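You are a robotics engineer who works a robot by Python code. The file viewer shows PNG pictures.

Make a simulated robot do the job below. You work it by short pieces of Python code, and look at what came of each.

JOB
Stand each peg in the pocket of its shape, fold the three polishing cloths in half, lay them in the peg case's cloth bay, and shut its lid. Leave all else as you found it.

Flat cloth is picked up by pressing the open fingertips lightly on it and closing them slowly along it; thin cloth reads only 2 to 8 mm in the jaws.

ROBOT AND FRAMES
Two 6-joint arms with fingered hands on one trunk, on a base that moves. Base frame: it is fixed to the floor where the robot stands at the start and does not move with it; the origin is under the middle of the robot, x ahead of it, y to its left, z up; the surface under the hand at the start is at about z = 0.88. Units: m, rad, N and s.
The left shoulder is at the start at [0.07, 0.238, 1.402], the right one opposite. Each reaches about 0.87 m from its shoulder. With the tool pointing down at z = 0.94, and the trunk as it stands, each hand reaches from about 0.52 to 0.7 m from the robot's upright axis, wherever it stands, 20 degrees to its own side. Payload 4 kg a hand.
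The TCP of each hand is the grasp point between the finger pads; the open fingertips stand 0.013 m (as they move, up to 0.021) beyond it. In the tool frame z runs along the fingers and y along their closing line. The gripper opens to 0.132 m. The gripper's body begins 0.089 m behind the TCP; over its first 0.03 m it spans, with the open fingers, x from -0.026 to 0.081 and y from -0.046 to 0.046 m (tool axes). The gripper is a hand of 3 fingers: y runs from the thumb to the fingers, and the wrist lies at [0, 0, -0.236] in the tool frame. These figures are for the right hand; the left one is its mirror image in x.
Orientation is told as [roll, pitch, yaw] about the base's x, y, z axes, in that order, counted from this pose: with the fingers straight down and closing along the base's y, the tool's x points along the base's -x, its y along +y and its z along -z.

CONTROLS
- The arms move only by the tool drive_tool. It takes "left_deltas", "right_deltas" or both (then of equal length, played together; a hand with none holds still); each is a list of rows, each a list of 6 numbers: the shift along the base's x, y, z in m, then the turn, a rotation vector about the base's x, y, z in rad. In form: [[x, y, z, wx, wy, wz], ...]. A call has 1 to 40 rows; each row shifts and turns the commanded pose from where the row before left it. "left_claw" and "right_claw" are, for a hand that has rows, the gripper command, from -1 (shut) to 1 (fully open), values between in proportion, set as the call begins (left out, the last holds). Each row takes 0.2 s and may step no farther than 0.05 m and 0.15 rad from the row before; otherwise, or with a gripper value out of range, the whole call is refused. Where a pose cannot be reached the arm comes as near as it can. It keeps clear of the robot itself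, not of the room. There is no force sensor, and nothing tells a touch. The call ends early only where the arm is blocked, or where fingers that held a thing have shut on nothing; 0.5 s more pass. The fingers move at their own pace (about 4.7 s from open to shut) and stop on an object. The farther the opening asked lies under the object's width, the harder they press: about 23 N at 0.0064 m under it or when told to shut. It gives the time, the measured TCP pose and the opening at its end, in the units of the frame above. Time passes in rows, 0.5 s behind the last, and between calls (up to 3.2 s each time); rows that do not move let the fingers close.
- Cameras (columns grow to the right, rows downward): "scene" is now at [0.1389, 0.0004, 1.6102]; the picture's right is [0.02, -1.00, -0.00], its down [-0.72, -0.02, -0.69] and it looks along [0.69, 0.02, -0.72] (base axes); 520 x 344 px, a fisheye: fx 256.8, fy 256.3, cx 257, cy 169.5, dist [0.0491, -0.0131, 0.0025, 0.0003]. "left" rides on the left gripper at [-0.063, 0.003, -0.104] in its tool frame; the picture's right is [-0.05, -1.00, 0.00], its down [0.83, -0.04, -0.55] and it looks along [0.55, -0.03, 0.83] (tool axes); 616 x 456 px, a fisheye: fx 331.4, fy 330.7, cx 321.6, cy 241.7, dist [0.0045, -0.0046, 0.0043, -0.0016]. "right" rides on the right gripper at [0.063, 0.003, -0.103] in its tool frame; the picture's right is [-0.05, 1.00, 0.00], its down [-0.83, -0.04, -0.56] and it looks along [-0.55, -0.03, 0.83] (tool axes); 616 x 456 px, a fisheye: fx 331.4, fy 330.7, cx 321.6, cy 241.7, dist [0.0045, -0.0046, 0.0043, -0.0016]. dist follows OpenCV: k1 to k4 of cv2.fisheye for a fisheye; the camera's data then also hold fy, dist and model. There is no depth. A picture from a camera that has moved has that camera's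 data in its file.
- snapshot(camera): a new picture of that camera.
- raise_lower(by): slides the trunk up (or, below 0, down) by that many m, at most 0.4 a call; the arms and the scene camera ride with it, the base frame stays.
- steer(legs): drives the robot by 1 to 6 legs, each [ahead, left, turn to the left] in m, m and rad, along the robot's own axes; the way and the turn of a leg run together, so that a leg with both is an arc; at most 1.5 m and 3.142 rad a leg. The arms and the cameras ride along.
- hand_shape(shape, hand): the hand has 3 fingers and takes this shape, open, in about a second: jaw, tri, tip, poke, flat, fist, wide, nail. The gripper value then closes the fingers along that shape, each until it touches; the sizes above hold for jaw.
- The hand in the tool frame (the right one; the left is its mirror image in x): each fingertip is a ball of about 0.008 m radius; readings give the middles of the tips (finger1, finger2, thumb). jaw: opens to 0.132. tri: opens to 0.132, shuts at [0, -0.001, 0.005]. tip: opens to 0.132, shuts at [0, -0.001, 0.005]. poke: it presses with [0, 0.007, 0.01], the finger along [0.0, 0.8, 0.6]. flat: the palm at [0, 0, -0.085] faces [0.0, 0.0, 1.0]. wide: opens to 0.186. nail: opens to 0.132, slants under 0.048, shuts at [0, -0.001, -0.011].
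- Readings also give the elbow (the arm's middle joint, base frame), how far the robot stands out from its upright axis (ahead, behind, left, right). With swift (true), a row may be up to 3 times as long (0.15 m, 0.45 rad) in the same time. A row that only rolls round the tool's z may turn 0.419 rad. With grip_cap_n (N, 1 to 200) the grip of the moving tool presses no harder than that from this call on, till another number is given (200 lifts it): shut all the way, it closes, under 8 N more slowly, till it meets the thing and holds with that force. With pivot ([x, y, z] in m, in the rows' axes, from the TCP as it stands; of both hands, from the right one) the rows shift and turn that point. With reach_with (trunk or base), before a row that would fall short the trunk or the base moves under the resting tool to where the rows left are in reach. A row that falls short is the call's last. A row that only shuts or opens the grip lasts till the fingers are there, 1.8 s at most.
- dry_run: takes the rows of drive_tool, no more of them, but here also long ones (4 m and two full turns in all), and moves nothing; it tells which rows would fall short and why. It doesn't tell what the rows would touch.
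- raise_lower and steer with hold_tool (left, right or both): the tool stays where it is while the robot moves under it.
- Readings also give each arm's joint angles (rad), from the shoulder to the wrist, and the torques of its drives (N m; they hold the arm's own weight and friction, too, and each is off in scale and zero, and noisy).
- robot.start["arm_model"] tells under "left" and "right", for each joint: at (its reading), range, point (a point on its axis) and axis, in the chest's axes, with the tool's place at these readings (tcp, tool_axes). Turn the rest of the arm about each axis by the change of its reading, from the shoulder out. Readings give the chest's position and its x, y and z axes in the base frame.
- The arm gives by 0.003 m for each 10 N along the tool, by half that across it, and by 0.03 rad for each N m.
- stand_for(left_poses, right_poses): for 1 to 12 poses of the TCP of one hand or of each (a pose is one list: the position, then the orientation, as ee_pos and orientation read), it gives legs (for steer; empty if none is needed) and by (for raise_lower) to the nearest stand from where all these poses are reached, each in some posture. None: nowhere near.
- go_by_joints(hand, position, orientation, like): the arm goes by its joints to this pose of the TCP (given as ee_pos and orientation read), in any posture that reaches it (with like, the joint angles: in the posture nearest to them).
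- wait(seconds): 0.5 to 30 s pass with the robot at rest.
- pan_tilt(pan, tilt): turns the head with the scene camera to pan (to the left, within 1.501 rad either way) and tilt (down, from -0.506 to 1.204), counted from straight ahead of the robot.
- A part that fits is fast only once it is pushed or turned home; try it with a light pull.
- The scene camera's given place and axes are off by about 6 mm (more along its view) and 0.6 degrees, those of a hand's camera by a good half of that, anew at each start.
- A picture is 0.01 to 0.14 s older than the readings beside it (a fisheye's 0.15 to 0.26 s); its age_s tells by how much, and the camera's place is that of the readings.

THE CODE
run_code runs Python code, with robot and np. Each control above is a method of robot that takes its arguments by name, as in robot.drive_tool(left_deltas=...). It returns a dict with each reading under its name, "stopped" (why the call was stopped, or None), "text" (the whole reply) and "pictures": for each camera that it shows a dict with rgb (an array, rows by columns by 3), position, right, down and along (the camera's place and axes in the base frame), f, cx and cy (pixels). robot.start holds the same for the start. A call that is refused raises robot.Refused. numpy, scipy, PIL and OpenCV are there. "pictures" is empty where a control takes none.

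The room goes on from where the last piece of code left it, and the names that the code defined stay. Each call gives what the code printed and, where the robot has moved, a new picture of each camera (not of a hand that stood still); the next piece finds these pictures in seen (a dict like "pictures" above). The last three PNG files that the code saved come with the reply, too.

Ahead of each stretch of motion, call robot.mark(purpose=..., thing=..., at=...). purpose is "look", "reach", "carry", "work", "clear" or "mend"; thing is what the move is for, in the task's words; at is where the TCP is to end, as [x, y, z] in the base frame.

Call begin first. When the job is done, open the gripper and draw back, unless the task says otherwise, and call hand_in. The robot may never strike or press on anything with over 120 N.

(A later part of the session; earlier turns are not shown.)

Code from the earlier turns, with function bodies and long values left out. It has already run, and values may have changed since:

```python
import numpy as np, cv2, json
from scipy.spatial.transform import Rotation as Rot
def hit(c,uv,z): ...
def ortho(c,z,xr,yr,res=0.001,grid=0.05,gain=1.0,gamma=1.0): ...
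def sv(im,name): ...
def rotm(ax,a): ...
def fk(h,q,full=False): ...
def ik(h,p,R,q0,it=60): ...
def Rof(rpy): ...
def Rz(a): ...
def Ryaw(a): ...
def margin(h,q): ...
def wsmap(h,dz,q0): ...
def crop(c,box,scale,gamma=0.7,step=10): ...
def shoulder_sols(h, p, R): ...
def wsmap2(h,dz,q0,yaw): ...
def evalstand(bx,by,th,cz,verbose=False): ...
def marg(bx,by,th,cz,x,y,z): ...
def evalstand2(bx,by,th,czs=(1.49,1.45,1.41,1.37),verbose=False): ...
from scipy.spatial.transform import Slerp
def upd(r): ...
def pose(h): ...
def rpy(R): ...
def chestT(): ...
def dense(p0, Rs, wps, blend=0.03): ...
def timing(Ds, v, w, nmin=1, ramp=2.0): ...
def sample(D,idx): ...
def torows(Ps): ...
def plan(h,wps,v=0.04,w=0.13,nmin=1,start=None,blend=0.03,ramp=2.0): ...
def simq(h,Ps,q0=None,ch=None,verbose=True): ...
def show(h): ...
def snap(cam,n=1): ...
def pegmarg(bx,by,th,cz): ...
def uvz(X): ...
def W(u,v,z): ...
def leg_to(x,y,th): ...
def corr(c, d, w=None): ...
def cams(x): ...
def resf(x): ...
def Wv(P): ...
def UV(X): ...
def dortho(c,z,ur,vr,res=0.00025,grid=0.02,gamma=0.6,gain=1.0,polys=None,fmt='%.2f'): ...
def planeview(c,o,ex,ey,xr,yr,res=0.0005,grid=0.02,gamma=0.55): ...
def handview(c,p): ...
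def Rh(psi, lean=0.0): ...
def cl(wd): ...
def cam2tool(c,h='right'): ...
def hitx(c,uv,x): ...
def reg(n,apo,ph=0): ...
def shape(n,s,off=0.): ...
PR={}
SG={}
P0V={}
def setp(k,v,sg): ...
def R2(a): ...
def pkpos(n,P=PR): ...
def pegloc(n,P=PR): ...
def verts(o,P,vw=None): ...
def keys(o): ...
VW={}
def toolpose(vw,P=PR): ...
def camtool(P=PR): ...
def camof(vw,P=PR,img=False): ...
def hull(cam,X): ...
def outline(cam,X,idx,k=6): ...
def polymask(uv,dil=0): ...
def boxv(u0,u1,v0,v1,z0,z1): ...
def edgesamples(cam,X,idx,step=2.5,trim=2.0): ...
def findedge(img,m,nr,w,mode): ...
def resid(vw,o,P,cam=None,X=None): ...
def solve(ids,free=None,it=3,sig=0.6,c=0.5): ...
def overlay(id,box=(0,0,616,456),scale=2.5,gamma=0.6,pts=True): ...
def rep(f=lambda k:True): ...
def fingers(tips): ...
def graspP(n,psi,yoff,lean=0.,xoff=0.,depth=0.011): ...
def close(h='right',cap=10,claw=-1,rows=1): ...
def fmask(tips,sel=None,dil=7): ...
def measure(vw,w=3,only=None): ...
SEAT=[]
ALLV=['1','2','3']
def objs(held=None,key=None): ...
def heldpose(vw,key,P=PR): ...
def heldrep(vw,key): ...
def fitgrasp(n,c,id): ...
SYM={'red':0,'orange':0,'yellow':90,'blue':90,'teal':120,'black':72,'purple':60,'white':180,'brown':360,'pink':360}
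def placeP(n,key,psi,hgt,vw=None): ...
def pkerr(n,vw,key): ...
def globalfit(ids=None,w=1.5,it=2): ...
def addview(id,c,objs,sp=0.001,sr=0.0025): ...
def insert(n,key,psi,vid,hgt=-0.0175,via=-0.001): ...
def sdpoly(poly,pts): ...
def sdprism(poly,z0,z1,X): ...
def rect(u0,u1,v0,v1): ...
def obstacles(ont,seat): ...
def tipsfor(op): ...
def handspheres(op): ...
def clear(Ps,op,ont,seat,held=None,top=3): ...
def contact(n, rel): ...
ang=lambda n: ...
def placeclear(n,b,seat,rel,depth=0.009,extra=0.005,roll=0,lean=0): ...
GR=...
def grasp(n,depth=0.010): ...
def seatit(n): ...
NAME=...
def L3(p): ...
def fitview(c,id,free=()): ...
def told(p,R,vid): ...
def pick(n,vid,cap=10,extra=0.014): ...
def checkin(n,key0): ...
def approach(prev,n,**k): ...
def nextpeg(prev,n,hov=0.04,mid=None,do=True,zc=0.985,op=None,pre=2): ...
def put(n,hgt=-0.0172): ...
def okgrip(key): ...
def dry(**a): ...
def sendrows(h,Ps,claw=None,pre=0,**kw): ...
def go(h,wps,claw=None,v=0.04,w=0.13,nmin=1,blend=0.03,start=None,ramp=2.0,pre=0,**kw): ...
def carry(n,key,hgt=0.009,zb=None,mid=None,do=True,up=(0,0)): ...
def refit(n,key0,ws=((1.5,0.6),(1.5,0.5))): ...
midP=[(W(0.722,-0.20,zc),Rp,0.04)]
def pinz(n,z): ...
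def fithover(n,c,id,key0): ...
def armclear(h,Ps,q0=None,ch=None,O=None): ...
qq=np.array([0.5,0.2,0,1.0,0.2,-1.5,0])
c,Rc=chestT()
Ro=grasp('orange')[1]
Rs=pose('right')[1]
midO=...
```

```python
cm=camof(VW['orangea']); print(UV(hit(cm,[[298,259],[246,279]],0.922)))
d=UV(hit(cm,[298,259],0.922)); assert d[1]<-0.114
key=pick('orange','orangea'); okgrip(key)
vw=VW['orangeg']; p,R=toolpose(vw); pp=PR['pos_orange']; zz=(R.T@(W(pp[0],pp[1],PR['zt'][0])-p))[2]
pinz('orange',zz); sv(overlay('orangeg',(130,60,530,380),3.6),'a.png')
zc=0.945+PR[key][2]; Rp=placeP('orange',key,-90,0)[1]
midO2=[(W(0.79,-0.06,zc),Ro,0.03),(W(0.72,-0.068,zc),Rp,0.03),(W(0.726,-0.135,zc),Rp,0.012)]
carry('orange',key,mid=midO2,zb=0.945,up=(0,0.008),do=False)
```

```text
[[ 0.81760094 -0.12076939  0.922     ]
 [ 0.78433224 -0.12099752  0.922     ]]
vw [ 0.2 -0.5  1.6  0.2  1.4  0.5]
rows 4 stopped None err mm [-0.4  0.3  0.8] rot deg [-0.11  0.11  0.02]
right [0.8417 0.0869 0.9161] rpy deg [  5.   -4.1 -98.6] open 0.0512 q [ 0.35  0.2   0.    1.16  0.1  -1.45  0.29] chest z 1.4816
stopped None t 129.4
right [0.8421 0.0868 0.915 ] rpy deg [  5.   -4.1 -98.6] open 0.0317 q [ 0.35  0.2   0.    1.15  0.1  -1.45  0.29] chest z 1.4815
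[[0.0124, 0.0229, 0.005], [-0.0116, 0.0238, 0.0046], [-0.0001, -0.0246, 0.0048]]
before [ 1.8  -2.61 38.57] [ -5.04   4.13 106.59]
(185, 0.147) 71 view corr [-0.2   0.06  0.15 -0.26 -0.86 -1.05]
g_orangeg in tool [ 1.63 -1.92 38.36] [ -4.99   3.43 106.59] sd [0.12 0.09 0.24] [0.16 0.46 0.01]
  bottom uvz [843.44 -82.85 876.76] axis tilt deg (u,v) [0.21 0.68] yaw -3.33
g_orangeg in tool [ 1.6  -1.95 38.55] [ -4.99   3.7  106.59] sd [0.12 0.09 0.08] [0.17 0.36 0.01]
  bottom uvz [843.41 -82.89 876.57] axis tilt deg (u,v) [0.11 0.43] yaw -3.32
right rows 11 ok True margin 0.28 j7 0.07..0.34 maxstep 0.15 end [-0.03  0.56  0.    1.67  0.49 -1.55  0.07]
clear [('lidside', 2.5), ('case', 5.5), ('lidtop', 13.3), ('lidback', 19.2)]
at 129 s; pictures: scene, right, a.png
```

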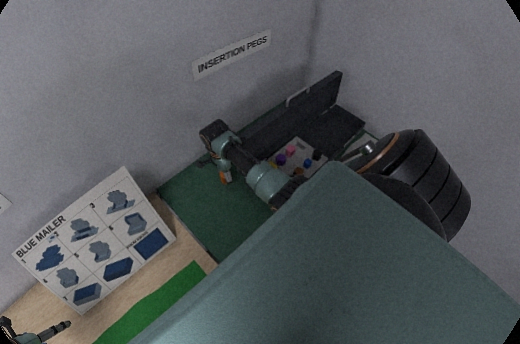

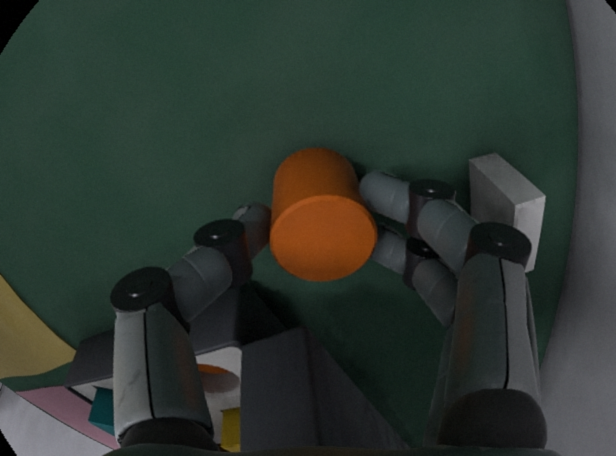

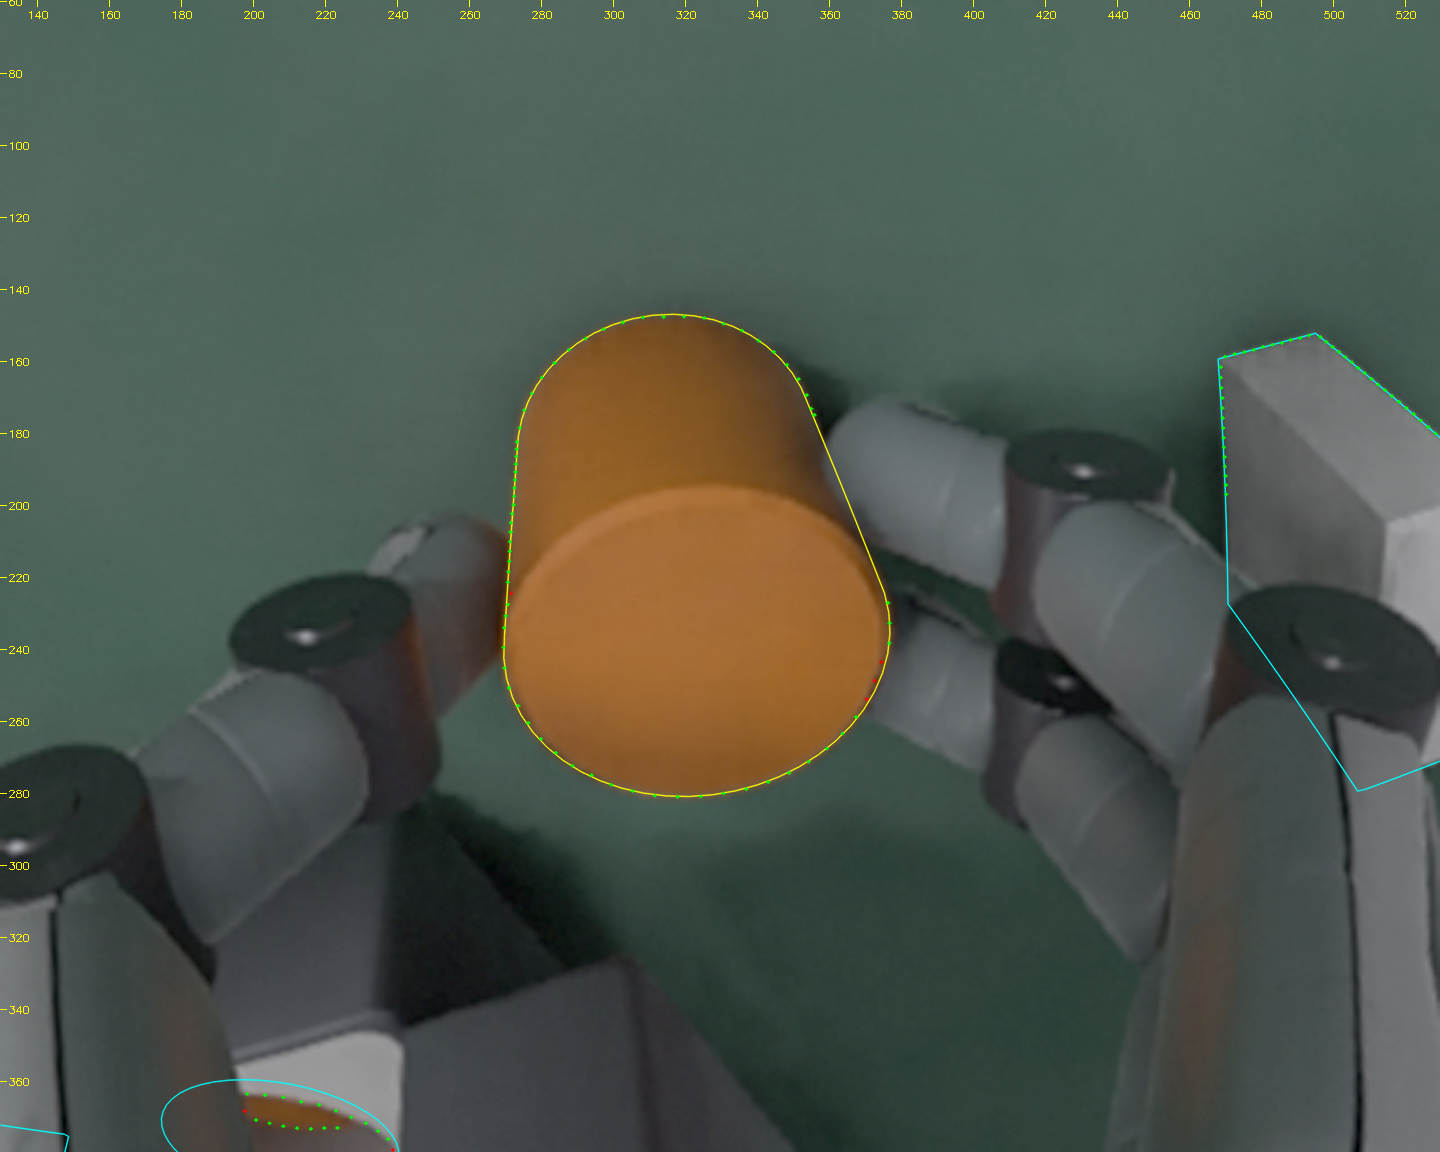

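```python
_obst=obstacles
def obstacles(ont,seat):
    O=_obst(ont,seat); O['lidside']=(rect(0.786,0.826,-0.1245,-0.119),0.92,1.093); return O
for b in (-90,-100,-110,-120,-130):
    Ps=[placeP('orange',key,b,h) for h in (0.025,0.01,0,-0.018)]
    print(b,[x for x in clear(Ps,0.034,[],SEAT,top=5) if x[0]!='case'],[x for x in clear(Ps,0.043,[],SEAT,top=3) if x[0]!='case'])
```

```text
-90 [('lidside', 0.1), ('s_teal', 11.0), ('lidtop', 13.1), ('s_yellow', 20.7)] [('lidside', -0.8), ('s_teal', 8.7)]
-100 [('lidside', 5.7), ('lidtop', 11.9), ('s_teal', 13.6), ('s_yellow', 16.3)] [('lidside', 5.4), ('s_teal', 11.5)]
-110 [('lidtop', 11.0), ('lidside', 11.1), ('s_yellow', 11.5), ('s_teal', 18.1)] [('lidside', 11.0), ('lidtop', 11.0)]
-120 [('s_yellow', 7.3), ('lidtop', 10.5), ('lidside', 12.2), ('s_teal', 23.8)] [('s_yellow', 6.2), ('lidtop', 10.5)]
-130 [('s_yellow', 4.0), ('lidside', 4.1), ('lidtop', 4.1), ('lidback', 16.6)] [('s_yellow', 2.1), ('lidside', 4.1)]
at 129 s; pictures: none, as the robot has not moved
```

```python
GR['orange']['place']=-110
Rp=placeP('orange',key,-110,0)[1]
midO2=[(W(0.79,-0.06,zc),Ro,0.03),(W(0.712,-0.068,zc+0.004),Rp,0.03),(W(0.718,-0.14,zc+0.004),Rp,0.012)]
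carry('orange',key,mid=midO2,zb=0.945,up=(0,0.008),do=False)
key=carry('orange',key,mid=midO2,zb=0.945,up=(0,0.008))
```

```text
right rows 10 ok True margin 0.26 j7 0.29..0.48 maxstep 0.15 end [-0.    0.53  0.    1.65  0.44 -1.59  0.41]
clear [('case', 5.5), ('lidside', 11.1), ('lidtop', 11.3), ('s_yellow', 19.1)]
right rows 10 ok True margin 0.26 j7 0.29..0.48 maxstep 0.15 end [-0.    0.53  0.    1.65  0.44 -1.59  0.41]
clear [('case', 5.5), ('lidside', 11.1), ('lidtop', 11.3), ('s_yellow', 19.1)]
rows 10 stopped None err mm [ 0.6 -0.1  0.8] rot deg [ 0.2  -0.02  0.15]
right [0.7548 0.0011 0.9684] rpy deg [  5.   -3.5 -98.6] open 0.0314 q [-0.01  0.53  0.    1.67  0.44 -1.59  0.41] chest z 1.4816
(72, 0.189) (365, 0.207) view corr [-0.74 -0.21 -0.17  0.34  1.54 -2.28]
g_orangeh in tool [ 1.74 -1.46 38.53] [ -4.88   4.68 106.59] sd [0.13 0.09 0.09] [0.17 0.38 0.01]
  bottom uvz [ 740.86 -149.4   929.69] axis tilt deg (u,v) [-0.41 -1.11] yaw -3.35
  off pocket mm [ 0.33 -0.15  9.72] yaw err -3.77 tilt [-0.41 -1.11]
at 133 s; pictures: scene, right, a.png
```

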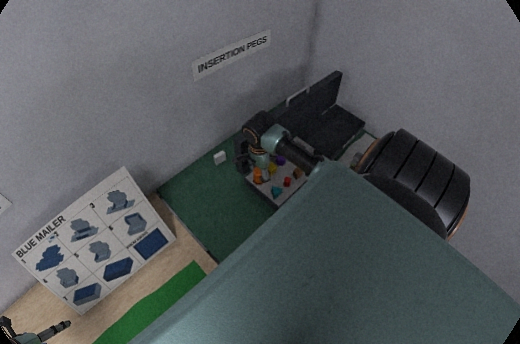

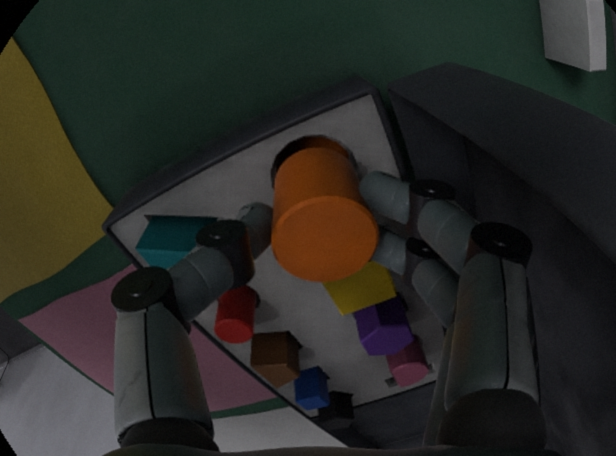

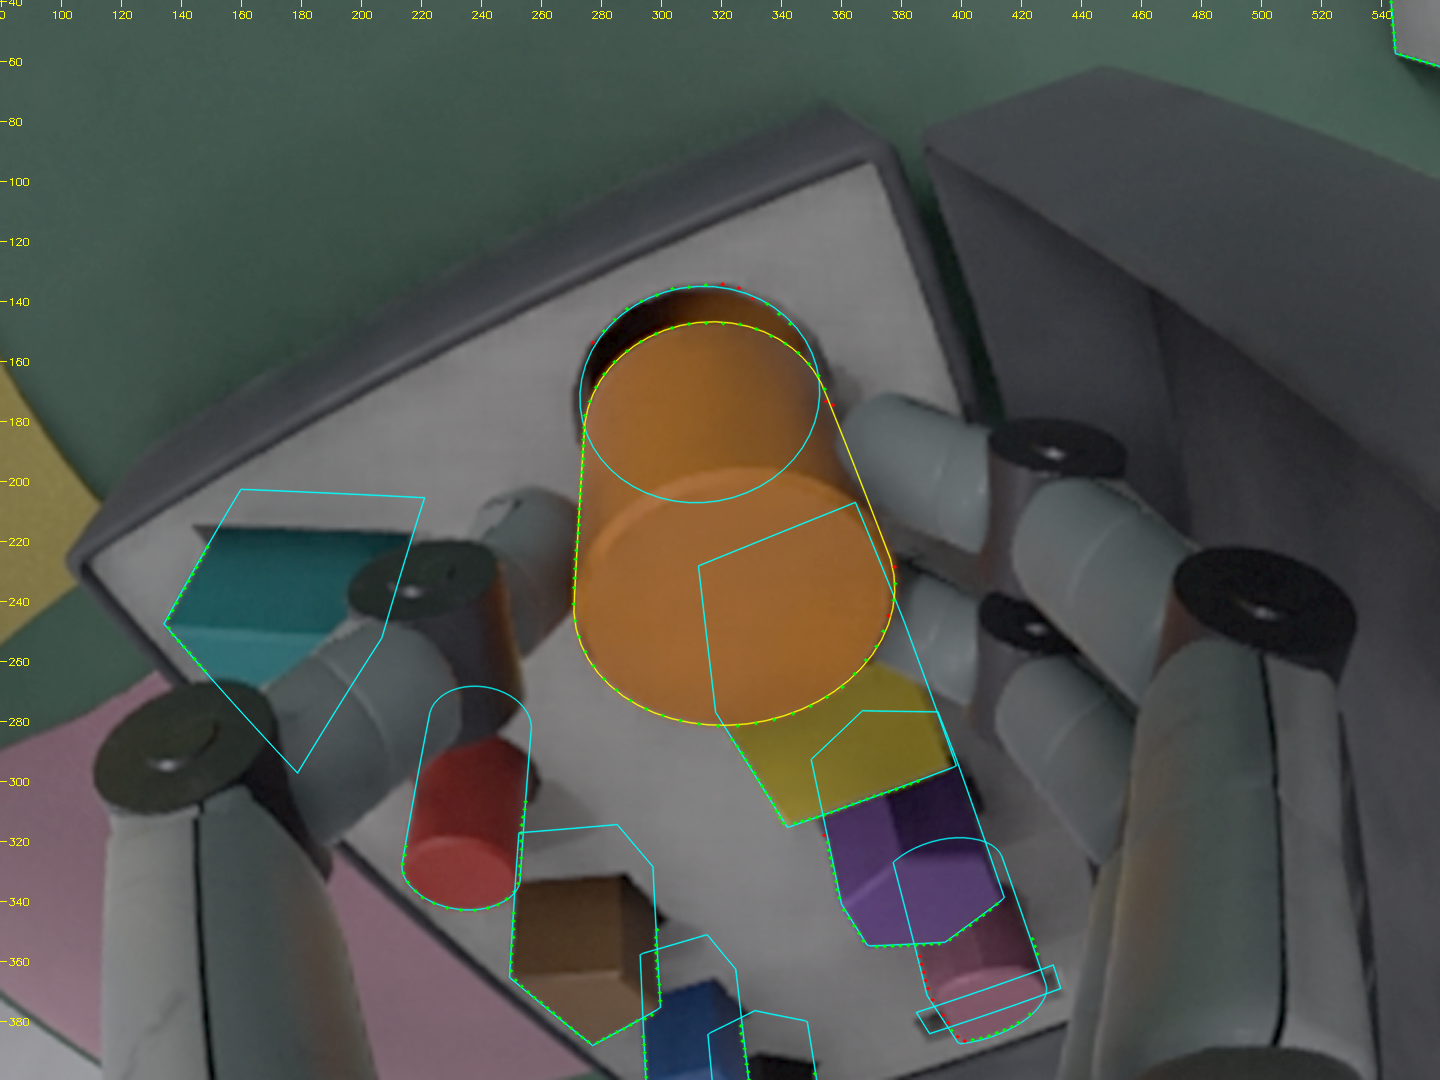

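```python
put('orange',hgt=-0.0175)
_grasp=grasp
def grasp(n,depth=None): return _grasp(n,0.0115 if n=='white' else 0.010)
Rs=pose('right')[1]; Rw=grasp('white')[1]
midW=[(W(0.716,-0.14,0.985),Rs,0.015),(W(0.712,-0.06,0.985),Rs,0.035),(W(0.80,-0.045,0.985),Rh(-103,6)@rotm([1,0,0],np.radians(-6)),0.04),(W(0.905,-0.06,0.98),Rw,0.04)]
nextpeg('orange','white',mid=midW,do=False,op=0.040)
p0=pose('right')[0]; pg=grasp('white')[0]
Ps=plan('right',[(np.r_[p0[:2],0.985],Rs,0.012)]+midW+[(pg+[0,0,0.062],Rw,0.02),(pg+[0,0,0.04],Rw),(pg,Rw)])
print(armclear('right',Ps)); print(robot.dry_run(right_deltas=torows(Ps))['text'][:300])
```

```text
rows 6 stopped None err mm [ 0.1  0.1 -0.2] rot deg [ 0.15 -0.02 -0.22]
right [0.7547 0.0021 0.941 ] rpy deg [  5.   -4.5 -98.9] open 0.0314 q [ 0.    0.48  0.    1.59  0.37 -1.54  0.38] chest z 1.4816
in-hand shift mm [-0.5 -0.1 -0.2] deg [-0.1 -1.1  0. ]
  off pocket mm [  0.32   0.01 -15.3 ] yaw err -4.04 tilt [0.33 0.84]
right rows 14 ok True margin 0.25 j7 -0.02..0.48 maxstep 0.16 end [ 0.66  0.22  0.    0.78  0.04 -1.31 -0.02]
clear [('s_orange', 8.7), ('lidside', 9.0), ('lidtop', 10.3)] at start [('case', 2.8), ('lidside', 9.0), ('s_yellow', 12.5)]
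(True, array([ 0.74,  0.21,  0.  ,  0.5 ,  0.02, -1.11, -0.03]), [('lidtop', 43.1), ('lidback', 43.1)])
every row is in reach
right fingertips at the last pose, as now bent (base frame): [[0.954, 0.077, 0.912], [0.957, 0.053, 0.916], [0.907, 0.059, 0.908]]
at 134 s; pictures: scene, right, a.png
```

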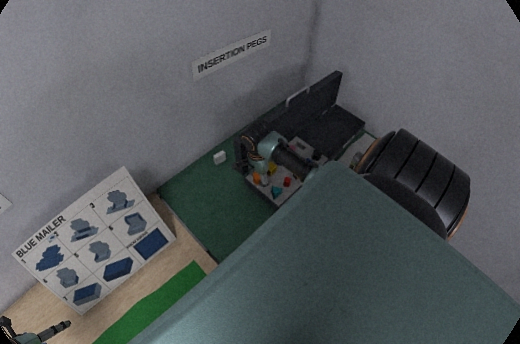

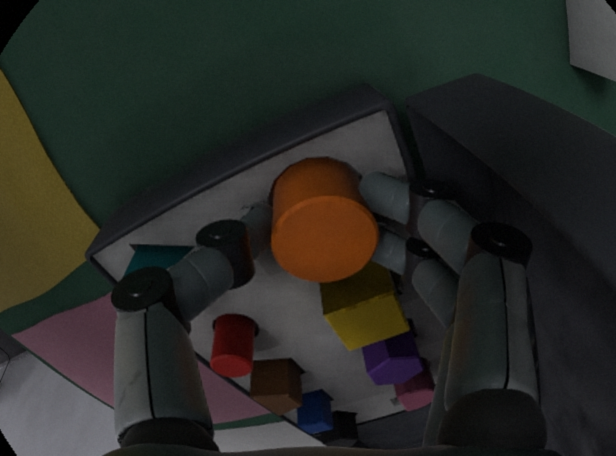

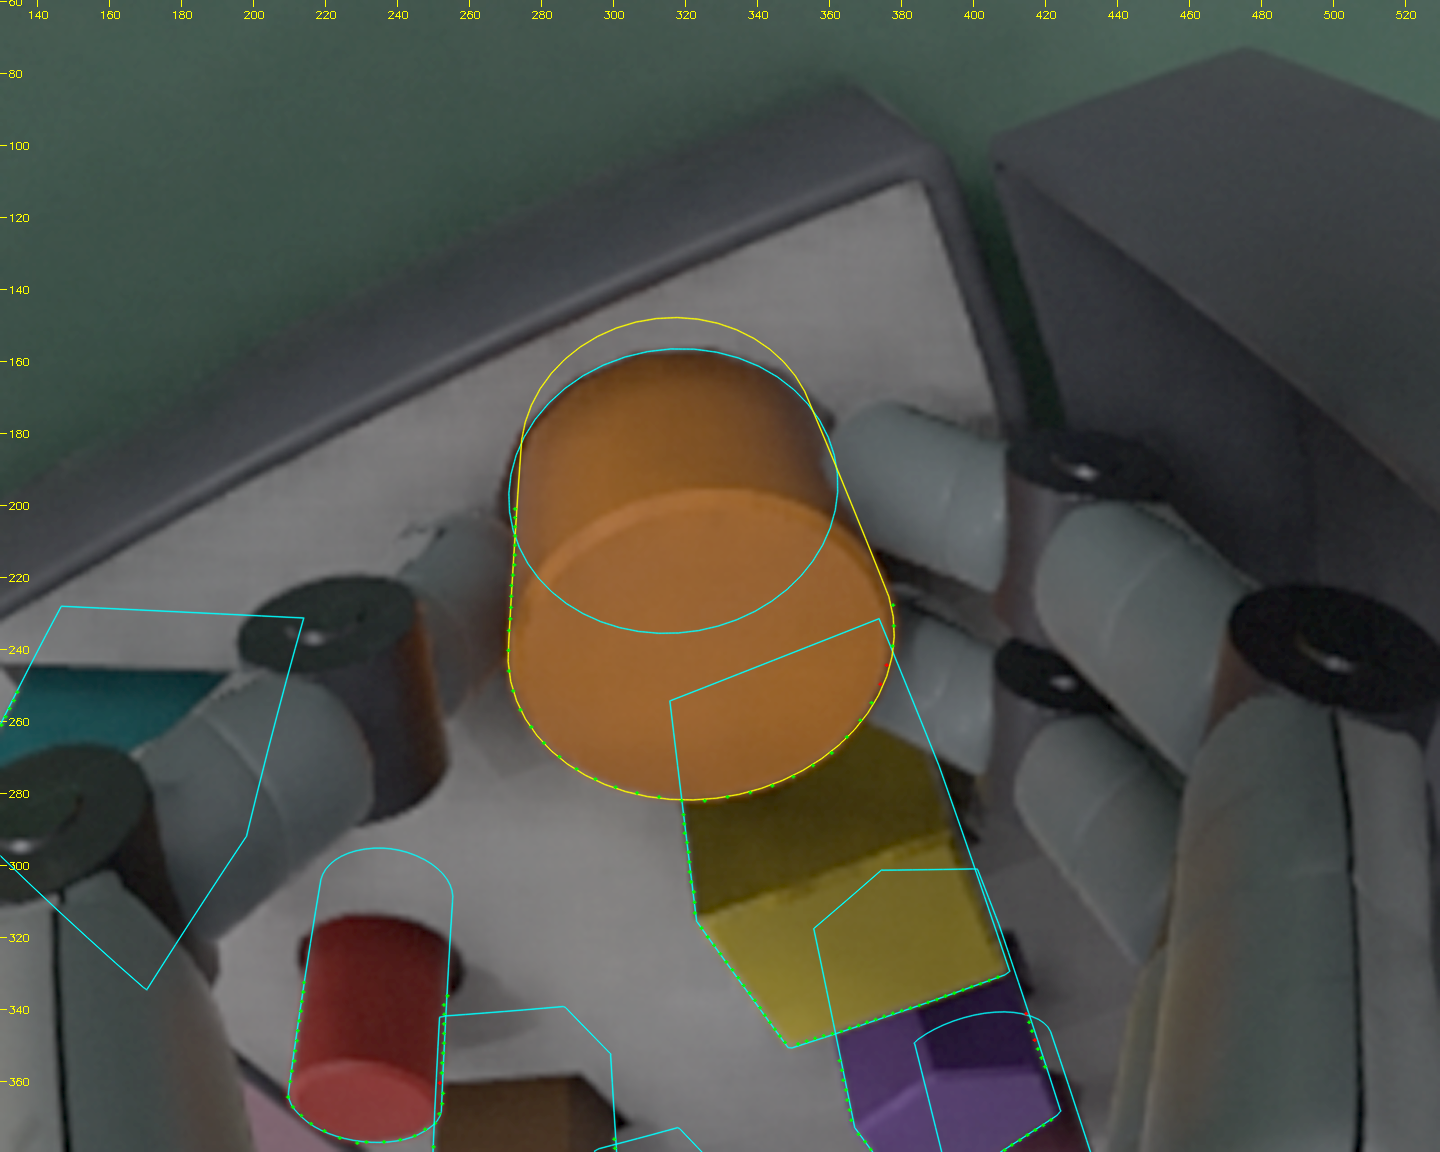

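```python
approach('orange','white',mid=midW,op=0.042)
cm=camof(VW['whitea']); print(grasp('white')[0], PR['pos_white'])
```

```text
right rows 14 ok True margin 0.25 j7 -0.02..0.48 maxstep 0.16 end [ 0.66  0.22  0.    0.78  0.04 -1.31 -0.02]
clear [('lidside', 8.9), ('s_orange', 9.3), ('lidtop', 10.3)] at start [('case', 2.7), ('lidside', 8.9), ('s_yellow', 12.5)]
rows 16 stopped None err mm [0.1 0.2 0.5] rot deg [-0.3  -0.05  0.12]
right [0.932  0.0632 0.9561] rpy deg [  8.   -8.3 -84.3] open 0.0413 q [ 0.63  0.23  0.    0.84  0.04 -1.33 -0.02] chest z 1.4816
whitea (123, 0.136) view corr [-0.52 -0.23  2.13 -0.01  1.59 -0.28]
seat orange [ 0.08 -0.24 -0.    1.18] [0.73 0.45 0.1  0.58]
[0.93189937 0.06296933 0.91558782] [ 0.92509839 -0.12313447 -1.67203257]
at 138 s; pictures: scene, right, a.png
```

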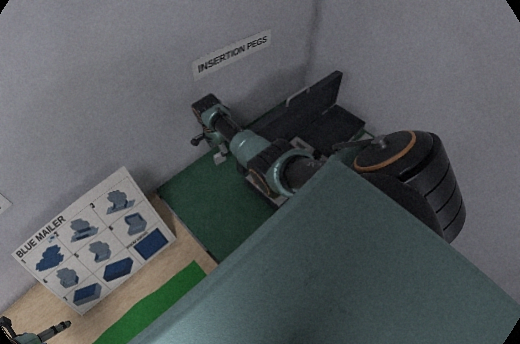

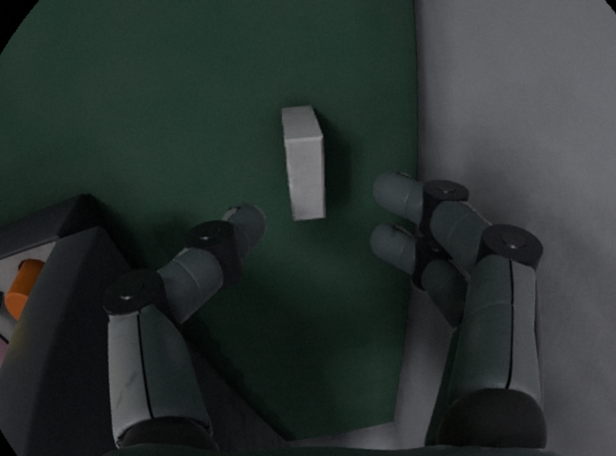

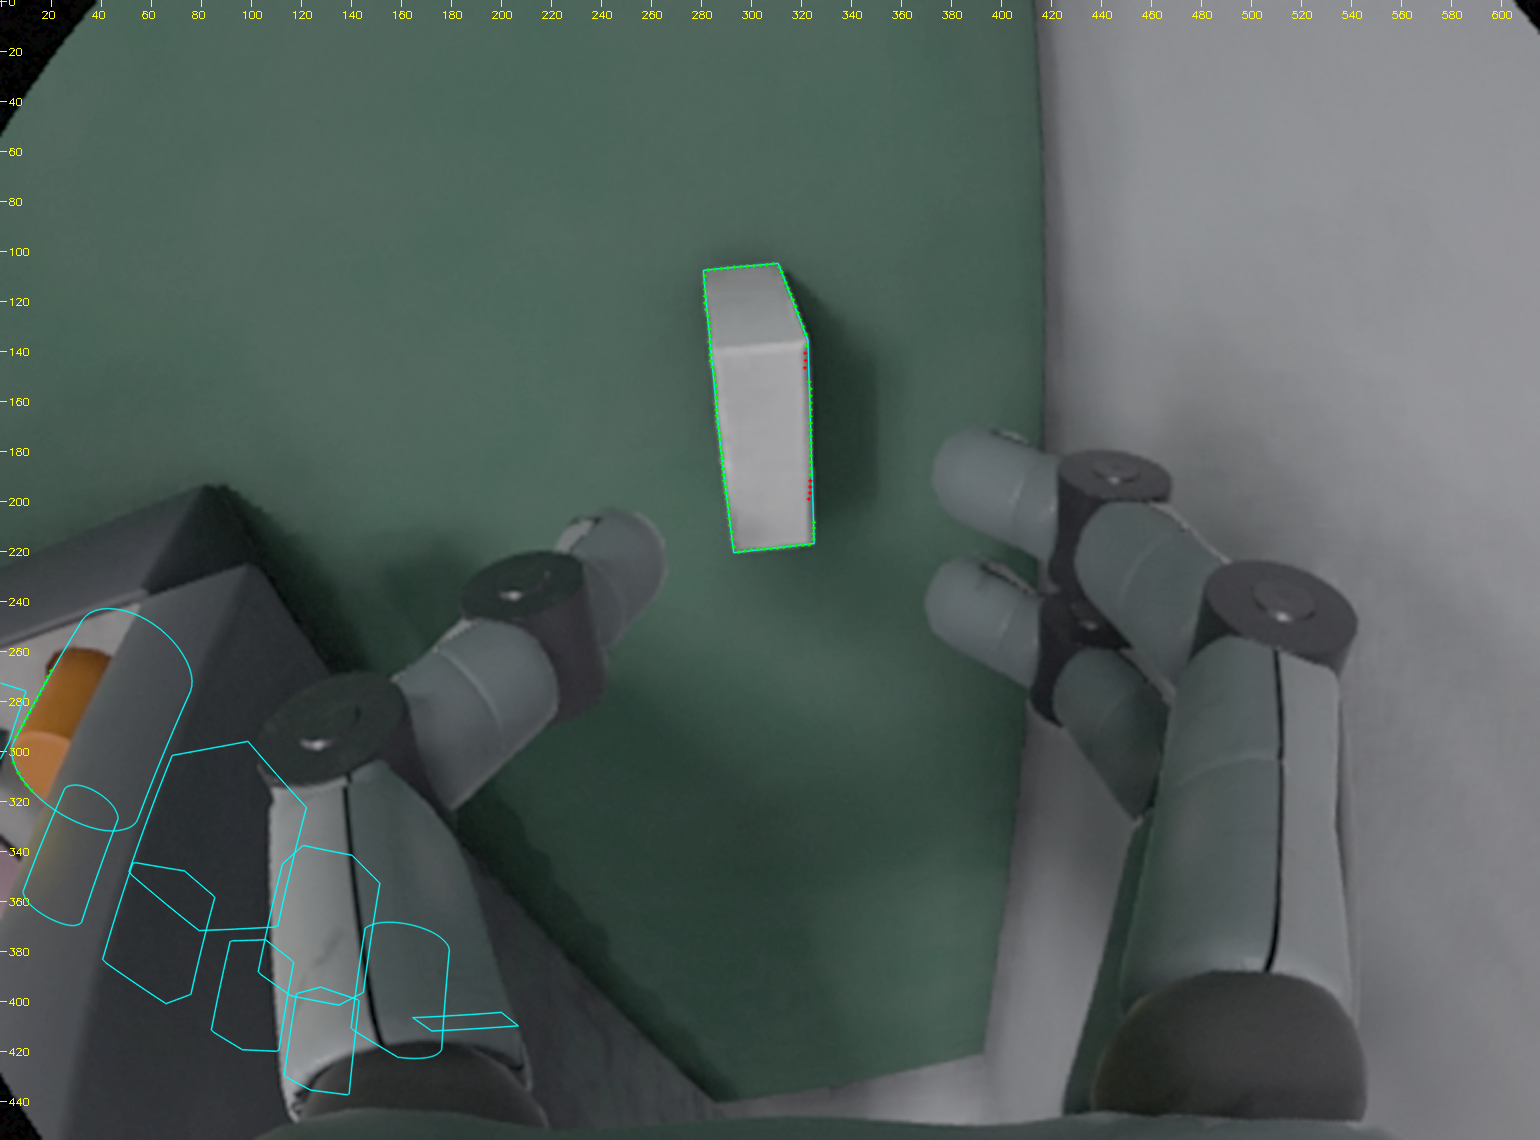

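```python
PR['vw_whitea'][2]=0.0005
key=pick('white','whitea'); okgrip(key)
vw=VW['whiteg']; p,R=toolpose(vw); pp=PR['pos_white']; zz=(R.T@(W(pp[0],pp[1],PR['zt'][0])-p))[2]; print(zz)
zc=0.9595+PR[key][2]; Rp=placeP('white',key,0,0)[1]; Rs=pose('right')[1]
sl=Slerp([0,1],Rot.from_matrix([Rs,Rp])); Rt=lambda t:sl(t).as_matrix()
midW2=[(W(0.90,-0.055,zc-0.01),Rs,0.04),(W(0.79,-0.04,zc),Rt(0.3),0.04),(W(0.715,-0.07,zc),Rt(0.6),0.04),(W(0.72,-0.31,zc),Rp,0.04)]
carry('white',key,mid=midW2,zb=0.9595,do=False,up=(0,0.02))
Ps=[placeP('white',key,0,h) for h in (0.025,0.01,0,-0.018)]; print(clear(Ps,0.016,[],SEAT),clear(Ps,0.023,[],SEAT))
```

```text
vw [-0.5 -0.2  0.5 -0.   1.6 -0.3]
rows 4 stopped None err mm [-0.2 -1.2 -0.7] rot deg [ 0.11 -0.09  0.01]
right [0.9322 0.062  0.9144] rpy deg [  8.2  -7.9 -84.4] open 0.0307 q [ 0.7   0.21  0.    0.58  0.03 -1.14 -0.03] chest z 1.4815
stopped None t 141.7
right [0.9319 0.0625 0.9145] rpy deg [  8.2  -7.9 -84.4] open 0.0132 q [ 0.7   0.21  0.    0.58  0.03 -1.15 -0.02] chest z 1.4815
[[0.0124, 0.0148, 0.0052], [-0.0116, 0.014, 0.0041], [-0.0001, -0.0132, 0.0036]]
Traceback (most recent call last):
  File "code76", line 3, in <module>
    key=pick('white','whitea'); okgrip(key)
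  File "code44", line 8, in pick
    c=snap('right',8); key=fitgrasp(n,c,n+'g'); sv(overlay(n+'g',(130,60,530,380),3.6),'a.png'); return key
                           ~~~~~~~~^^^^^^^^^^^
  File "code36", line 10, in fitgrasp
    measure(vw,w,st_); solve([id],lambda k:k=='vw_'+id,c=cc)
                       ~~~~~^^^^^^^^^^^^^^^^^^^^^^^^^^^^^^^^
  File "code32", line 207, in solve
    r=np.concatenate(allr); return len(r),round(float(np.median(np.abs(r))),3)
ValueError: need at least one array to concatenate
at 142 s; pictures: scene, right
```

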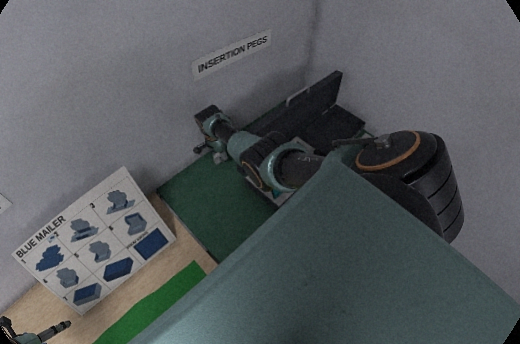

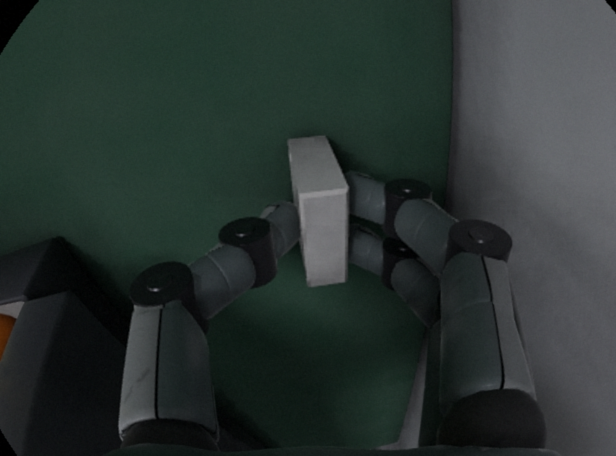

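```python
key='g_whiteg'; vw=VW['whiteg']; print(np.round(PR[key][:3]*1000,2),np.round(np.degrees(PR[key][3:]),2))
for w,cc in((8,3),(5,2),(3,1),(2,0.6),(2,0.5)):
    measure(vw,w,lambda o:o[0]=='held'); r=solve(['whiteg'],lambda k:k==key,c=cc)
print(r); heldrep(vw,key); sv(overlay('whiteg',(200,100,440,320),5),'a.png')
zc=0.9595+PR[key][2]; Rp=placeP('white',key,0,0)[1]; Rs=pose('right')[1]
sl=Slerp([0,1],Rot.from_matrix([Rs,Rp])); Rt=lambda t:sl(t).as_matrix()
midW2=[(W(0.90,-0.055,zc),Rs,0.04),(W(0.79,-0.04,zc),Rt(0.3),0.04),(W(0.715,-0.07,zc),Rt(0.6),0.04),(W(0.72,-0.31,zc),Rp,0.04)]
carry('white',key,mid=midW2,zb=0.9595,do=False,up=(0,0.02))
Ps=[placeP('white',key,0,h) for h in (0.025,0.01,0,-0.018)]; print(clear(Ps,0.016,[],SEAT),clear(Ps,0.023,[],SEAT))
```

```text
[ 4.98 -6.11 37.2 ] [-8.19  7.91 -0.  ]
(113, 0.137)
g_whiteg in tool [ 4.83 -4.38 36.52] [-8.86  6.96  0.02] sd [0.14 0.06 0.24] [0.14 0.73 0.16]
  bottom uvz [ 926.71 -123.32  877.42] axis tilt deg (u,v) [0.8 0.9] yaw -95.32
right rows 23 ok True margin 0.35 j7 -2.33..0.04 maxstep 0.23 end [ 0.44  0.85  0.    0.57  0.98 -1.31 -2.33]
clear [('case', 5.5), ('s_yellow', 11.5), ('s_purple', 11.5), ('s_orange', 11.5)]
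[('case', 0.8), ('s_pink', 7.5), ('lidtop', 32.7)] [('case', 0.3), ('s_pink', 5.9), ('lidtop', 32.7)]
at 142 s; pictures: scene, a.png
```

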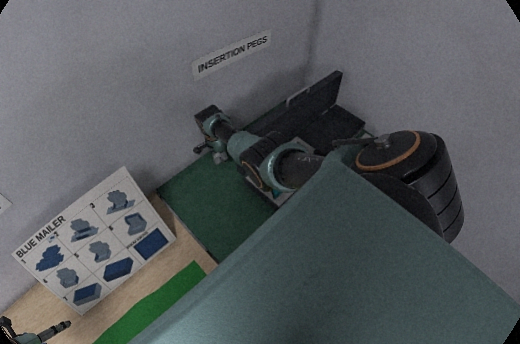

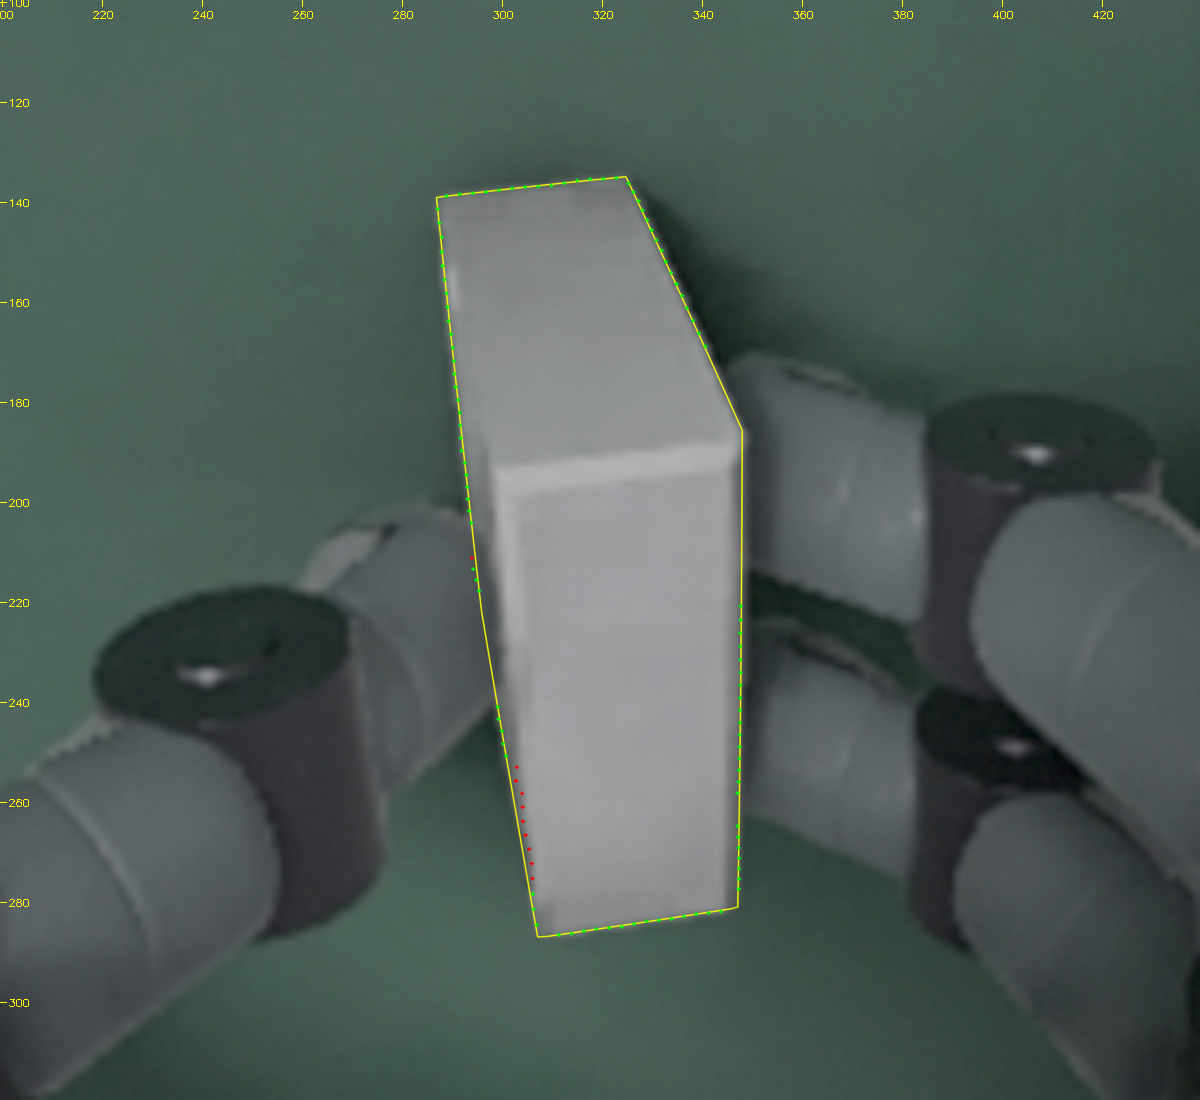

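```python
c,Rc=chestT()
Ps=[placeP('white',key,0,h) for h in (0.03,0.009,0,-0.0165)]
for dz in (0,-0.02,-0.04):
    qs,oks=simq('right',Ps,np.array([0.3,0.85,0,0.9,0.98,-1.3,-2.3]),(c+[0,0,dz],Rc),False); print(dz,oks,np.round(qs[:,3],2))
p0,Rs=pose('right')
wps=[(np.r_[p0[:2],zc]+Wv([0,0.02,0]),Rs,0.02)]+midW2+[(np.r_[Ps[1][0][:2],zc],Rp,0.012),Ps[1],Ps[3]]
Pp=plan('right',wps); print(robot.dry_run(right_deltas=torows(Pp))['text'][:400])
print(armclear('right',Pp)); print(armclear('right',Pp,ch=(c+[0,0,-0.03],Rc))); simq('right',Pp,ch=(c+[0,0,-0.03],Rc));
```

```text
0 [True, True, True, False] [0.7  0.57 0.5  0.19]
-0.02 [True, True, True, True] [0.79 0.7  0.64 0.53]
-0.04 [True, True, True, True] [0.87 0.79 0.75 0.67]
every row is in reach
right fingertips at the last pose, as now bent (base frame): [[0.788, -0.212, 0.937], [0.812, -0.207, 0.939], [0.806, -0.237, 0.935]]
(False, array([ 0.68,  0.79,  0.  ,  0.19,  0.86, -1.19, -2.52]), [('lidtop', 41.3), ('lidback', 41.3)])
(True, array([ 0.43,  0.86,  0.  ,  0.6 ,  0.99, -1.32, -2.31]), [('lidtop', 34.5), ('lidback', 34.5)])
right rows 22 ok True margin 0.26 j7 -2.31..0.04 maxstep 0.27 end [ 0.43  0.86  0.    0.6   0.99 -1.32 -2.31]
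at 142 s; pictures: scene
```

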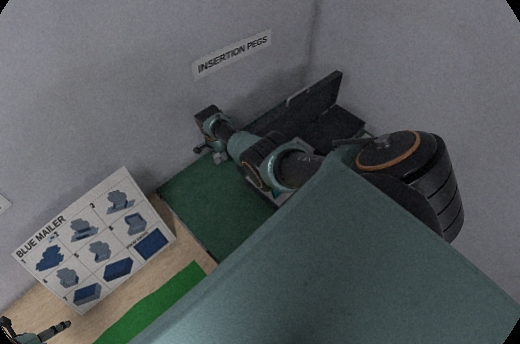

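```python
p,R=placeP('white',key,0,0.034)
wps=[(np.r_[p0[:2],zc]+Wv([0,0.02,0]),Rs,0.02)]+midW2+[(p,R)]
Ps=plan('right',wps,v=0.035); print(clear(dense(p0,Rs,wps)[::5],0.016,[],SEAT,held=('white',key),top=5))
robot.mark(purpose='carry',thing=NAME['white'],at=L3(placeP('white',key,0,-0.018)[0]))
sendrows('right',Ps)
r=upd(robot.raise_lower(by=-0.025)); print(r['stopped']); show('right')
c=snap('right',8); key=fithover('white',c,'whiteh','g_whiteg'); sv(overlay('whiteh',(80,40,560,400),3),'a.png')
```

```text
[('s_pink', 9.0), ('s_purple', 11.4), ('s_yellow', 11.5), ('s_orange', 11.5), ('s_teal', 16.2)]
rows 22 stopped None err mm [ 0.1 -0.5  0.1] rot deg [-0.1   0.1  -0.27]
right [ 0.8027 -0.2245  0.9911] rpy deg [ 8.8 -6.8 11. ] open 0.0132 q [ 0.33  0.91  0.    0.76  1.06 -1.36 -2.22] chest z 1.4816
None
right [ 0.8026 -0.2244  0.9664] rpy deg [ 8.8 -6.7 11.3] open 0.0132 q [ 0.33  0.91  0.    0.77  1.06 -1.37 -2.22] chest z 1.4553
(110, 0.248) (331, 0.339) view corr [ 0.17 -0.06 -1.42  0.51 -3.44 -2.89]
g_whiteh in tool [ 5.11 -5.   36.49] [-9.78  7.83 -0.05] sd [0.15 0.07 0.09] [0.15 0.63 0.17]
  bottom uvz [ 741.9  -378.08  927.81] axis tilt deg (u,v) [0.9  1.01] yaw 0.2
  off pocket mm [-0.23 -1.15  7.84] yaw err -0.22 tilt [0.9  1.01]
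at 148 s; pictures: scene, right, left, a.png
```

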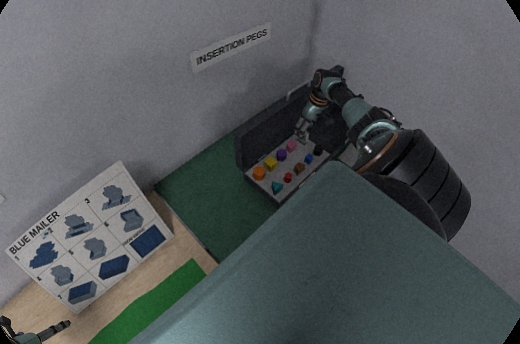

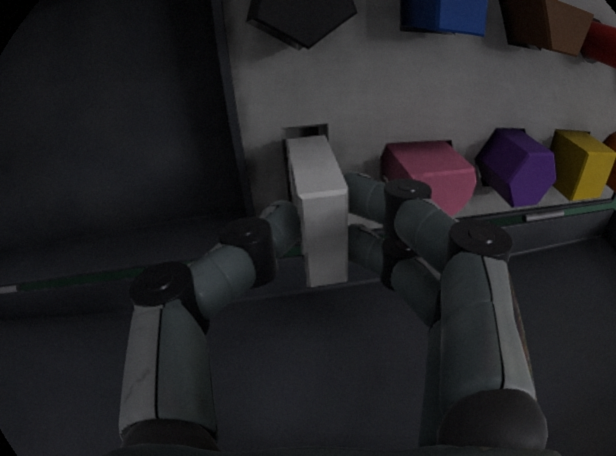

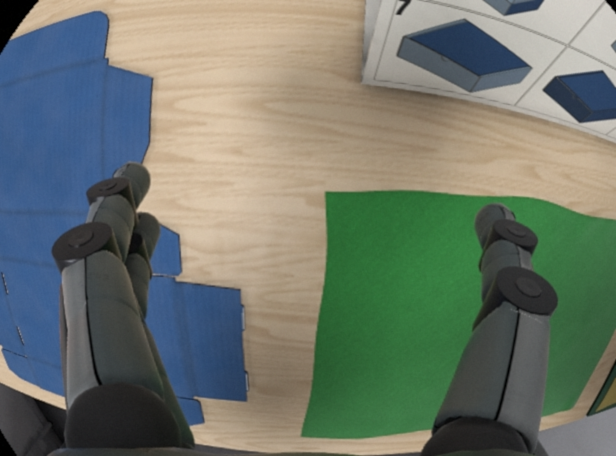

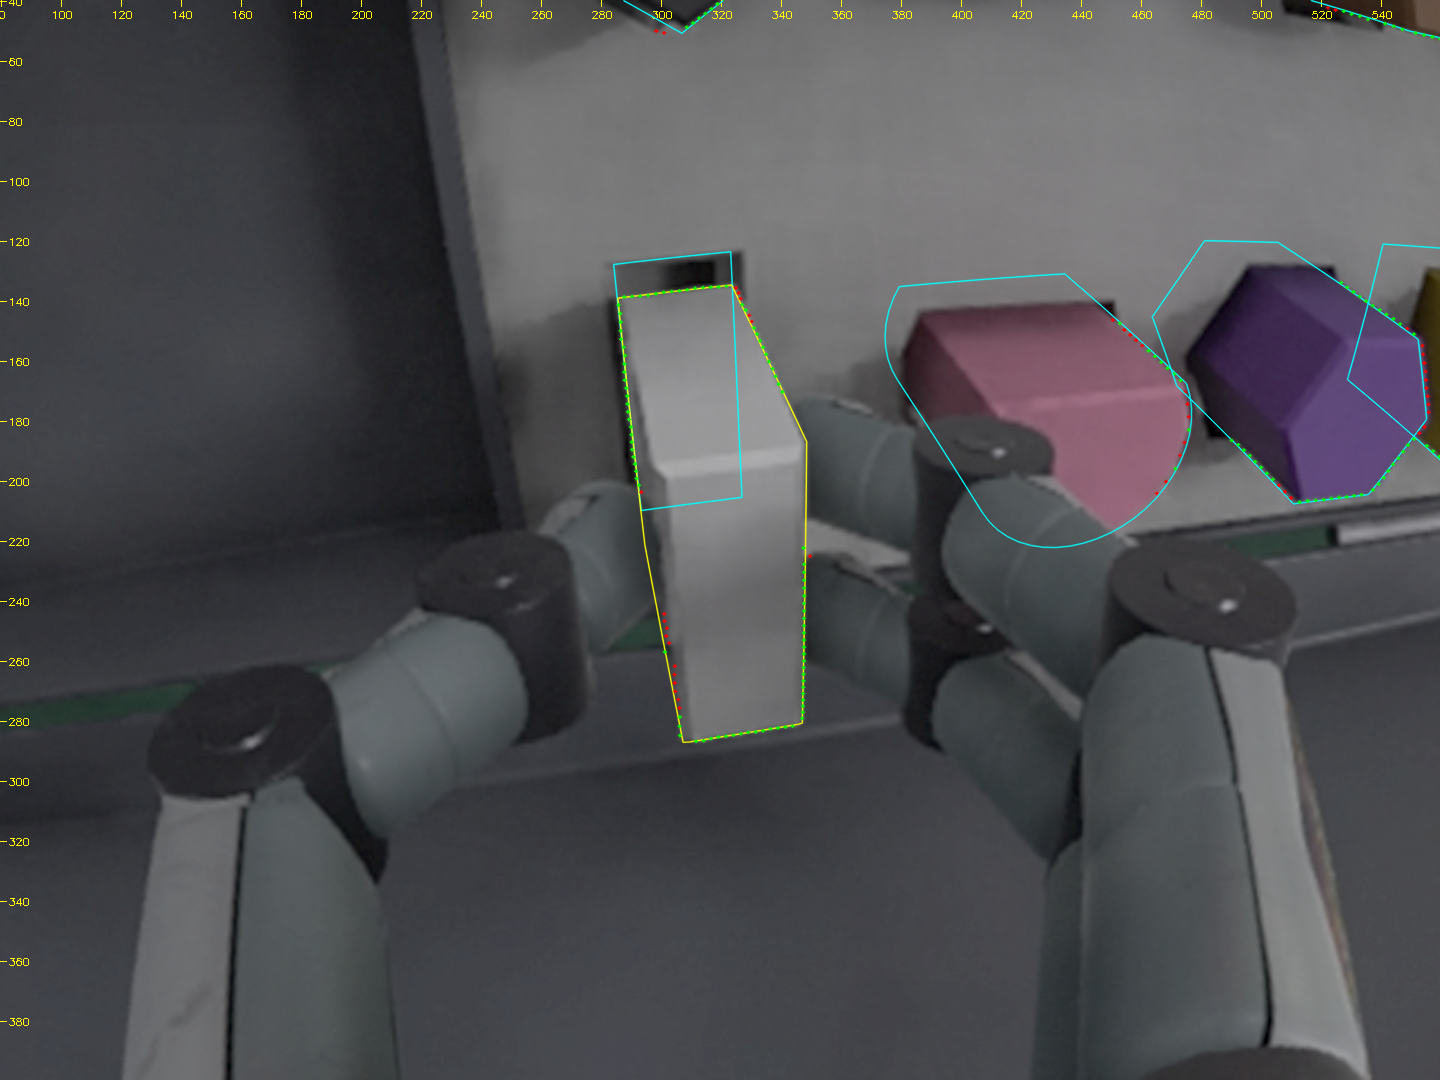

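```python
globalfit(it=1); pkerr('white',VW['whiteh'],'g_whiteh')
put('white',hgt=-0.0168)
```

```text
global (13074, 0.136)
cam [ 1.31  0.4  -1.87 -1.14  1.39  0.8 ] [0.24 0.21 0.23 0.77 1.02 0.97]
intr [  0.51 -71.59 454.2 ] [  0.38 222.77 199.53]
zt [876.2] [0.22]
board [ 701.44 -263.38    7.5   919.69] [0.32 0.31 1.32 0.24]
grid [56.93 40.  ] [0.08 0.1 ]
pk [ 0.85  1.39  3.27 18.08] [0.02 0.08 0.08 0.09]
  off pocket mm [-0.25 -1.77  8.59] yaw err -0.2 tilt [0.7  1.13]
rows 6 stopped None err mm [ 0.5  0.  -0.3] rot deg [-0.01 -0.23 -0.23]
right [ 0.8027 -0.2234  0.9407] rpy deg [ 9.9 -7.6 11.1] open 0.0132 q [ 0.41  0.86  0.    0.61  1.03 -1.32 -2.31] chest z 1.4553
in-hand shift mm [-0.4  0.2  0.4] deg [0.2 0.3 0.3]
  off pocket mm [  0.08   0.39 -16.88] yaw err 0.2 tilt [ 0.15 -0.16]
at 150 s; pictures: scene, right, a.png
```

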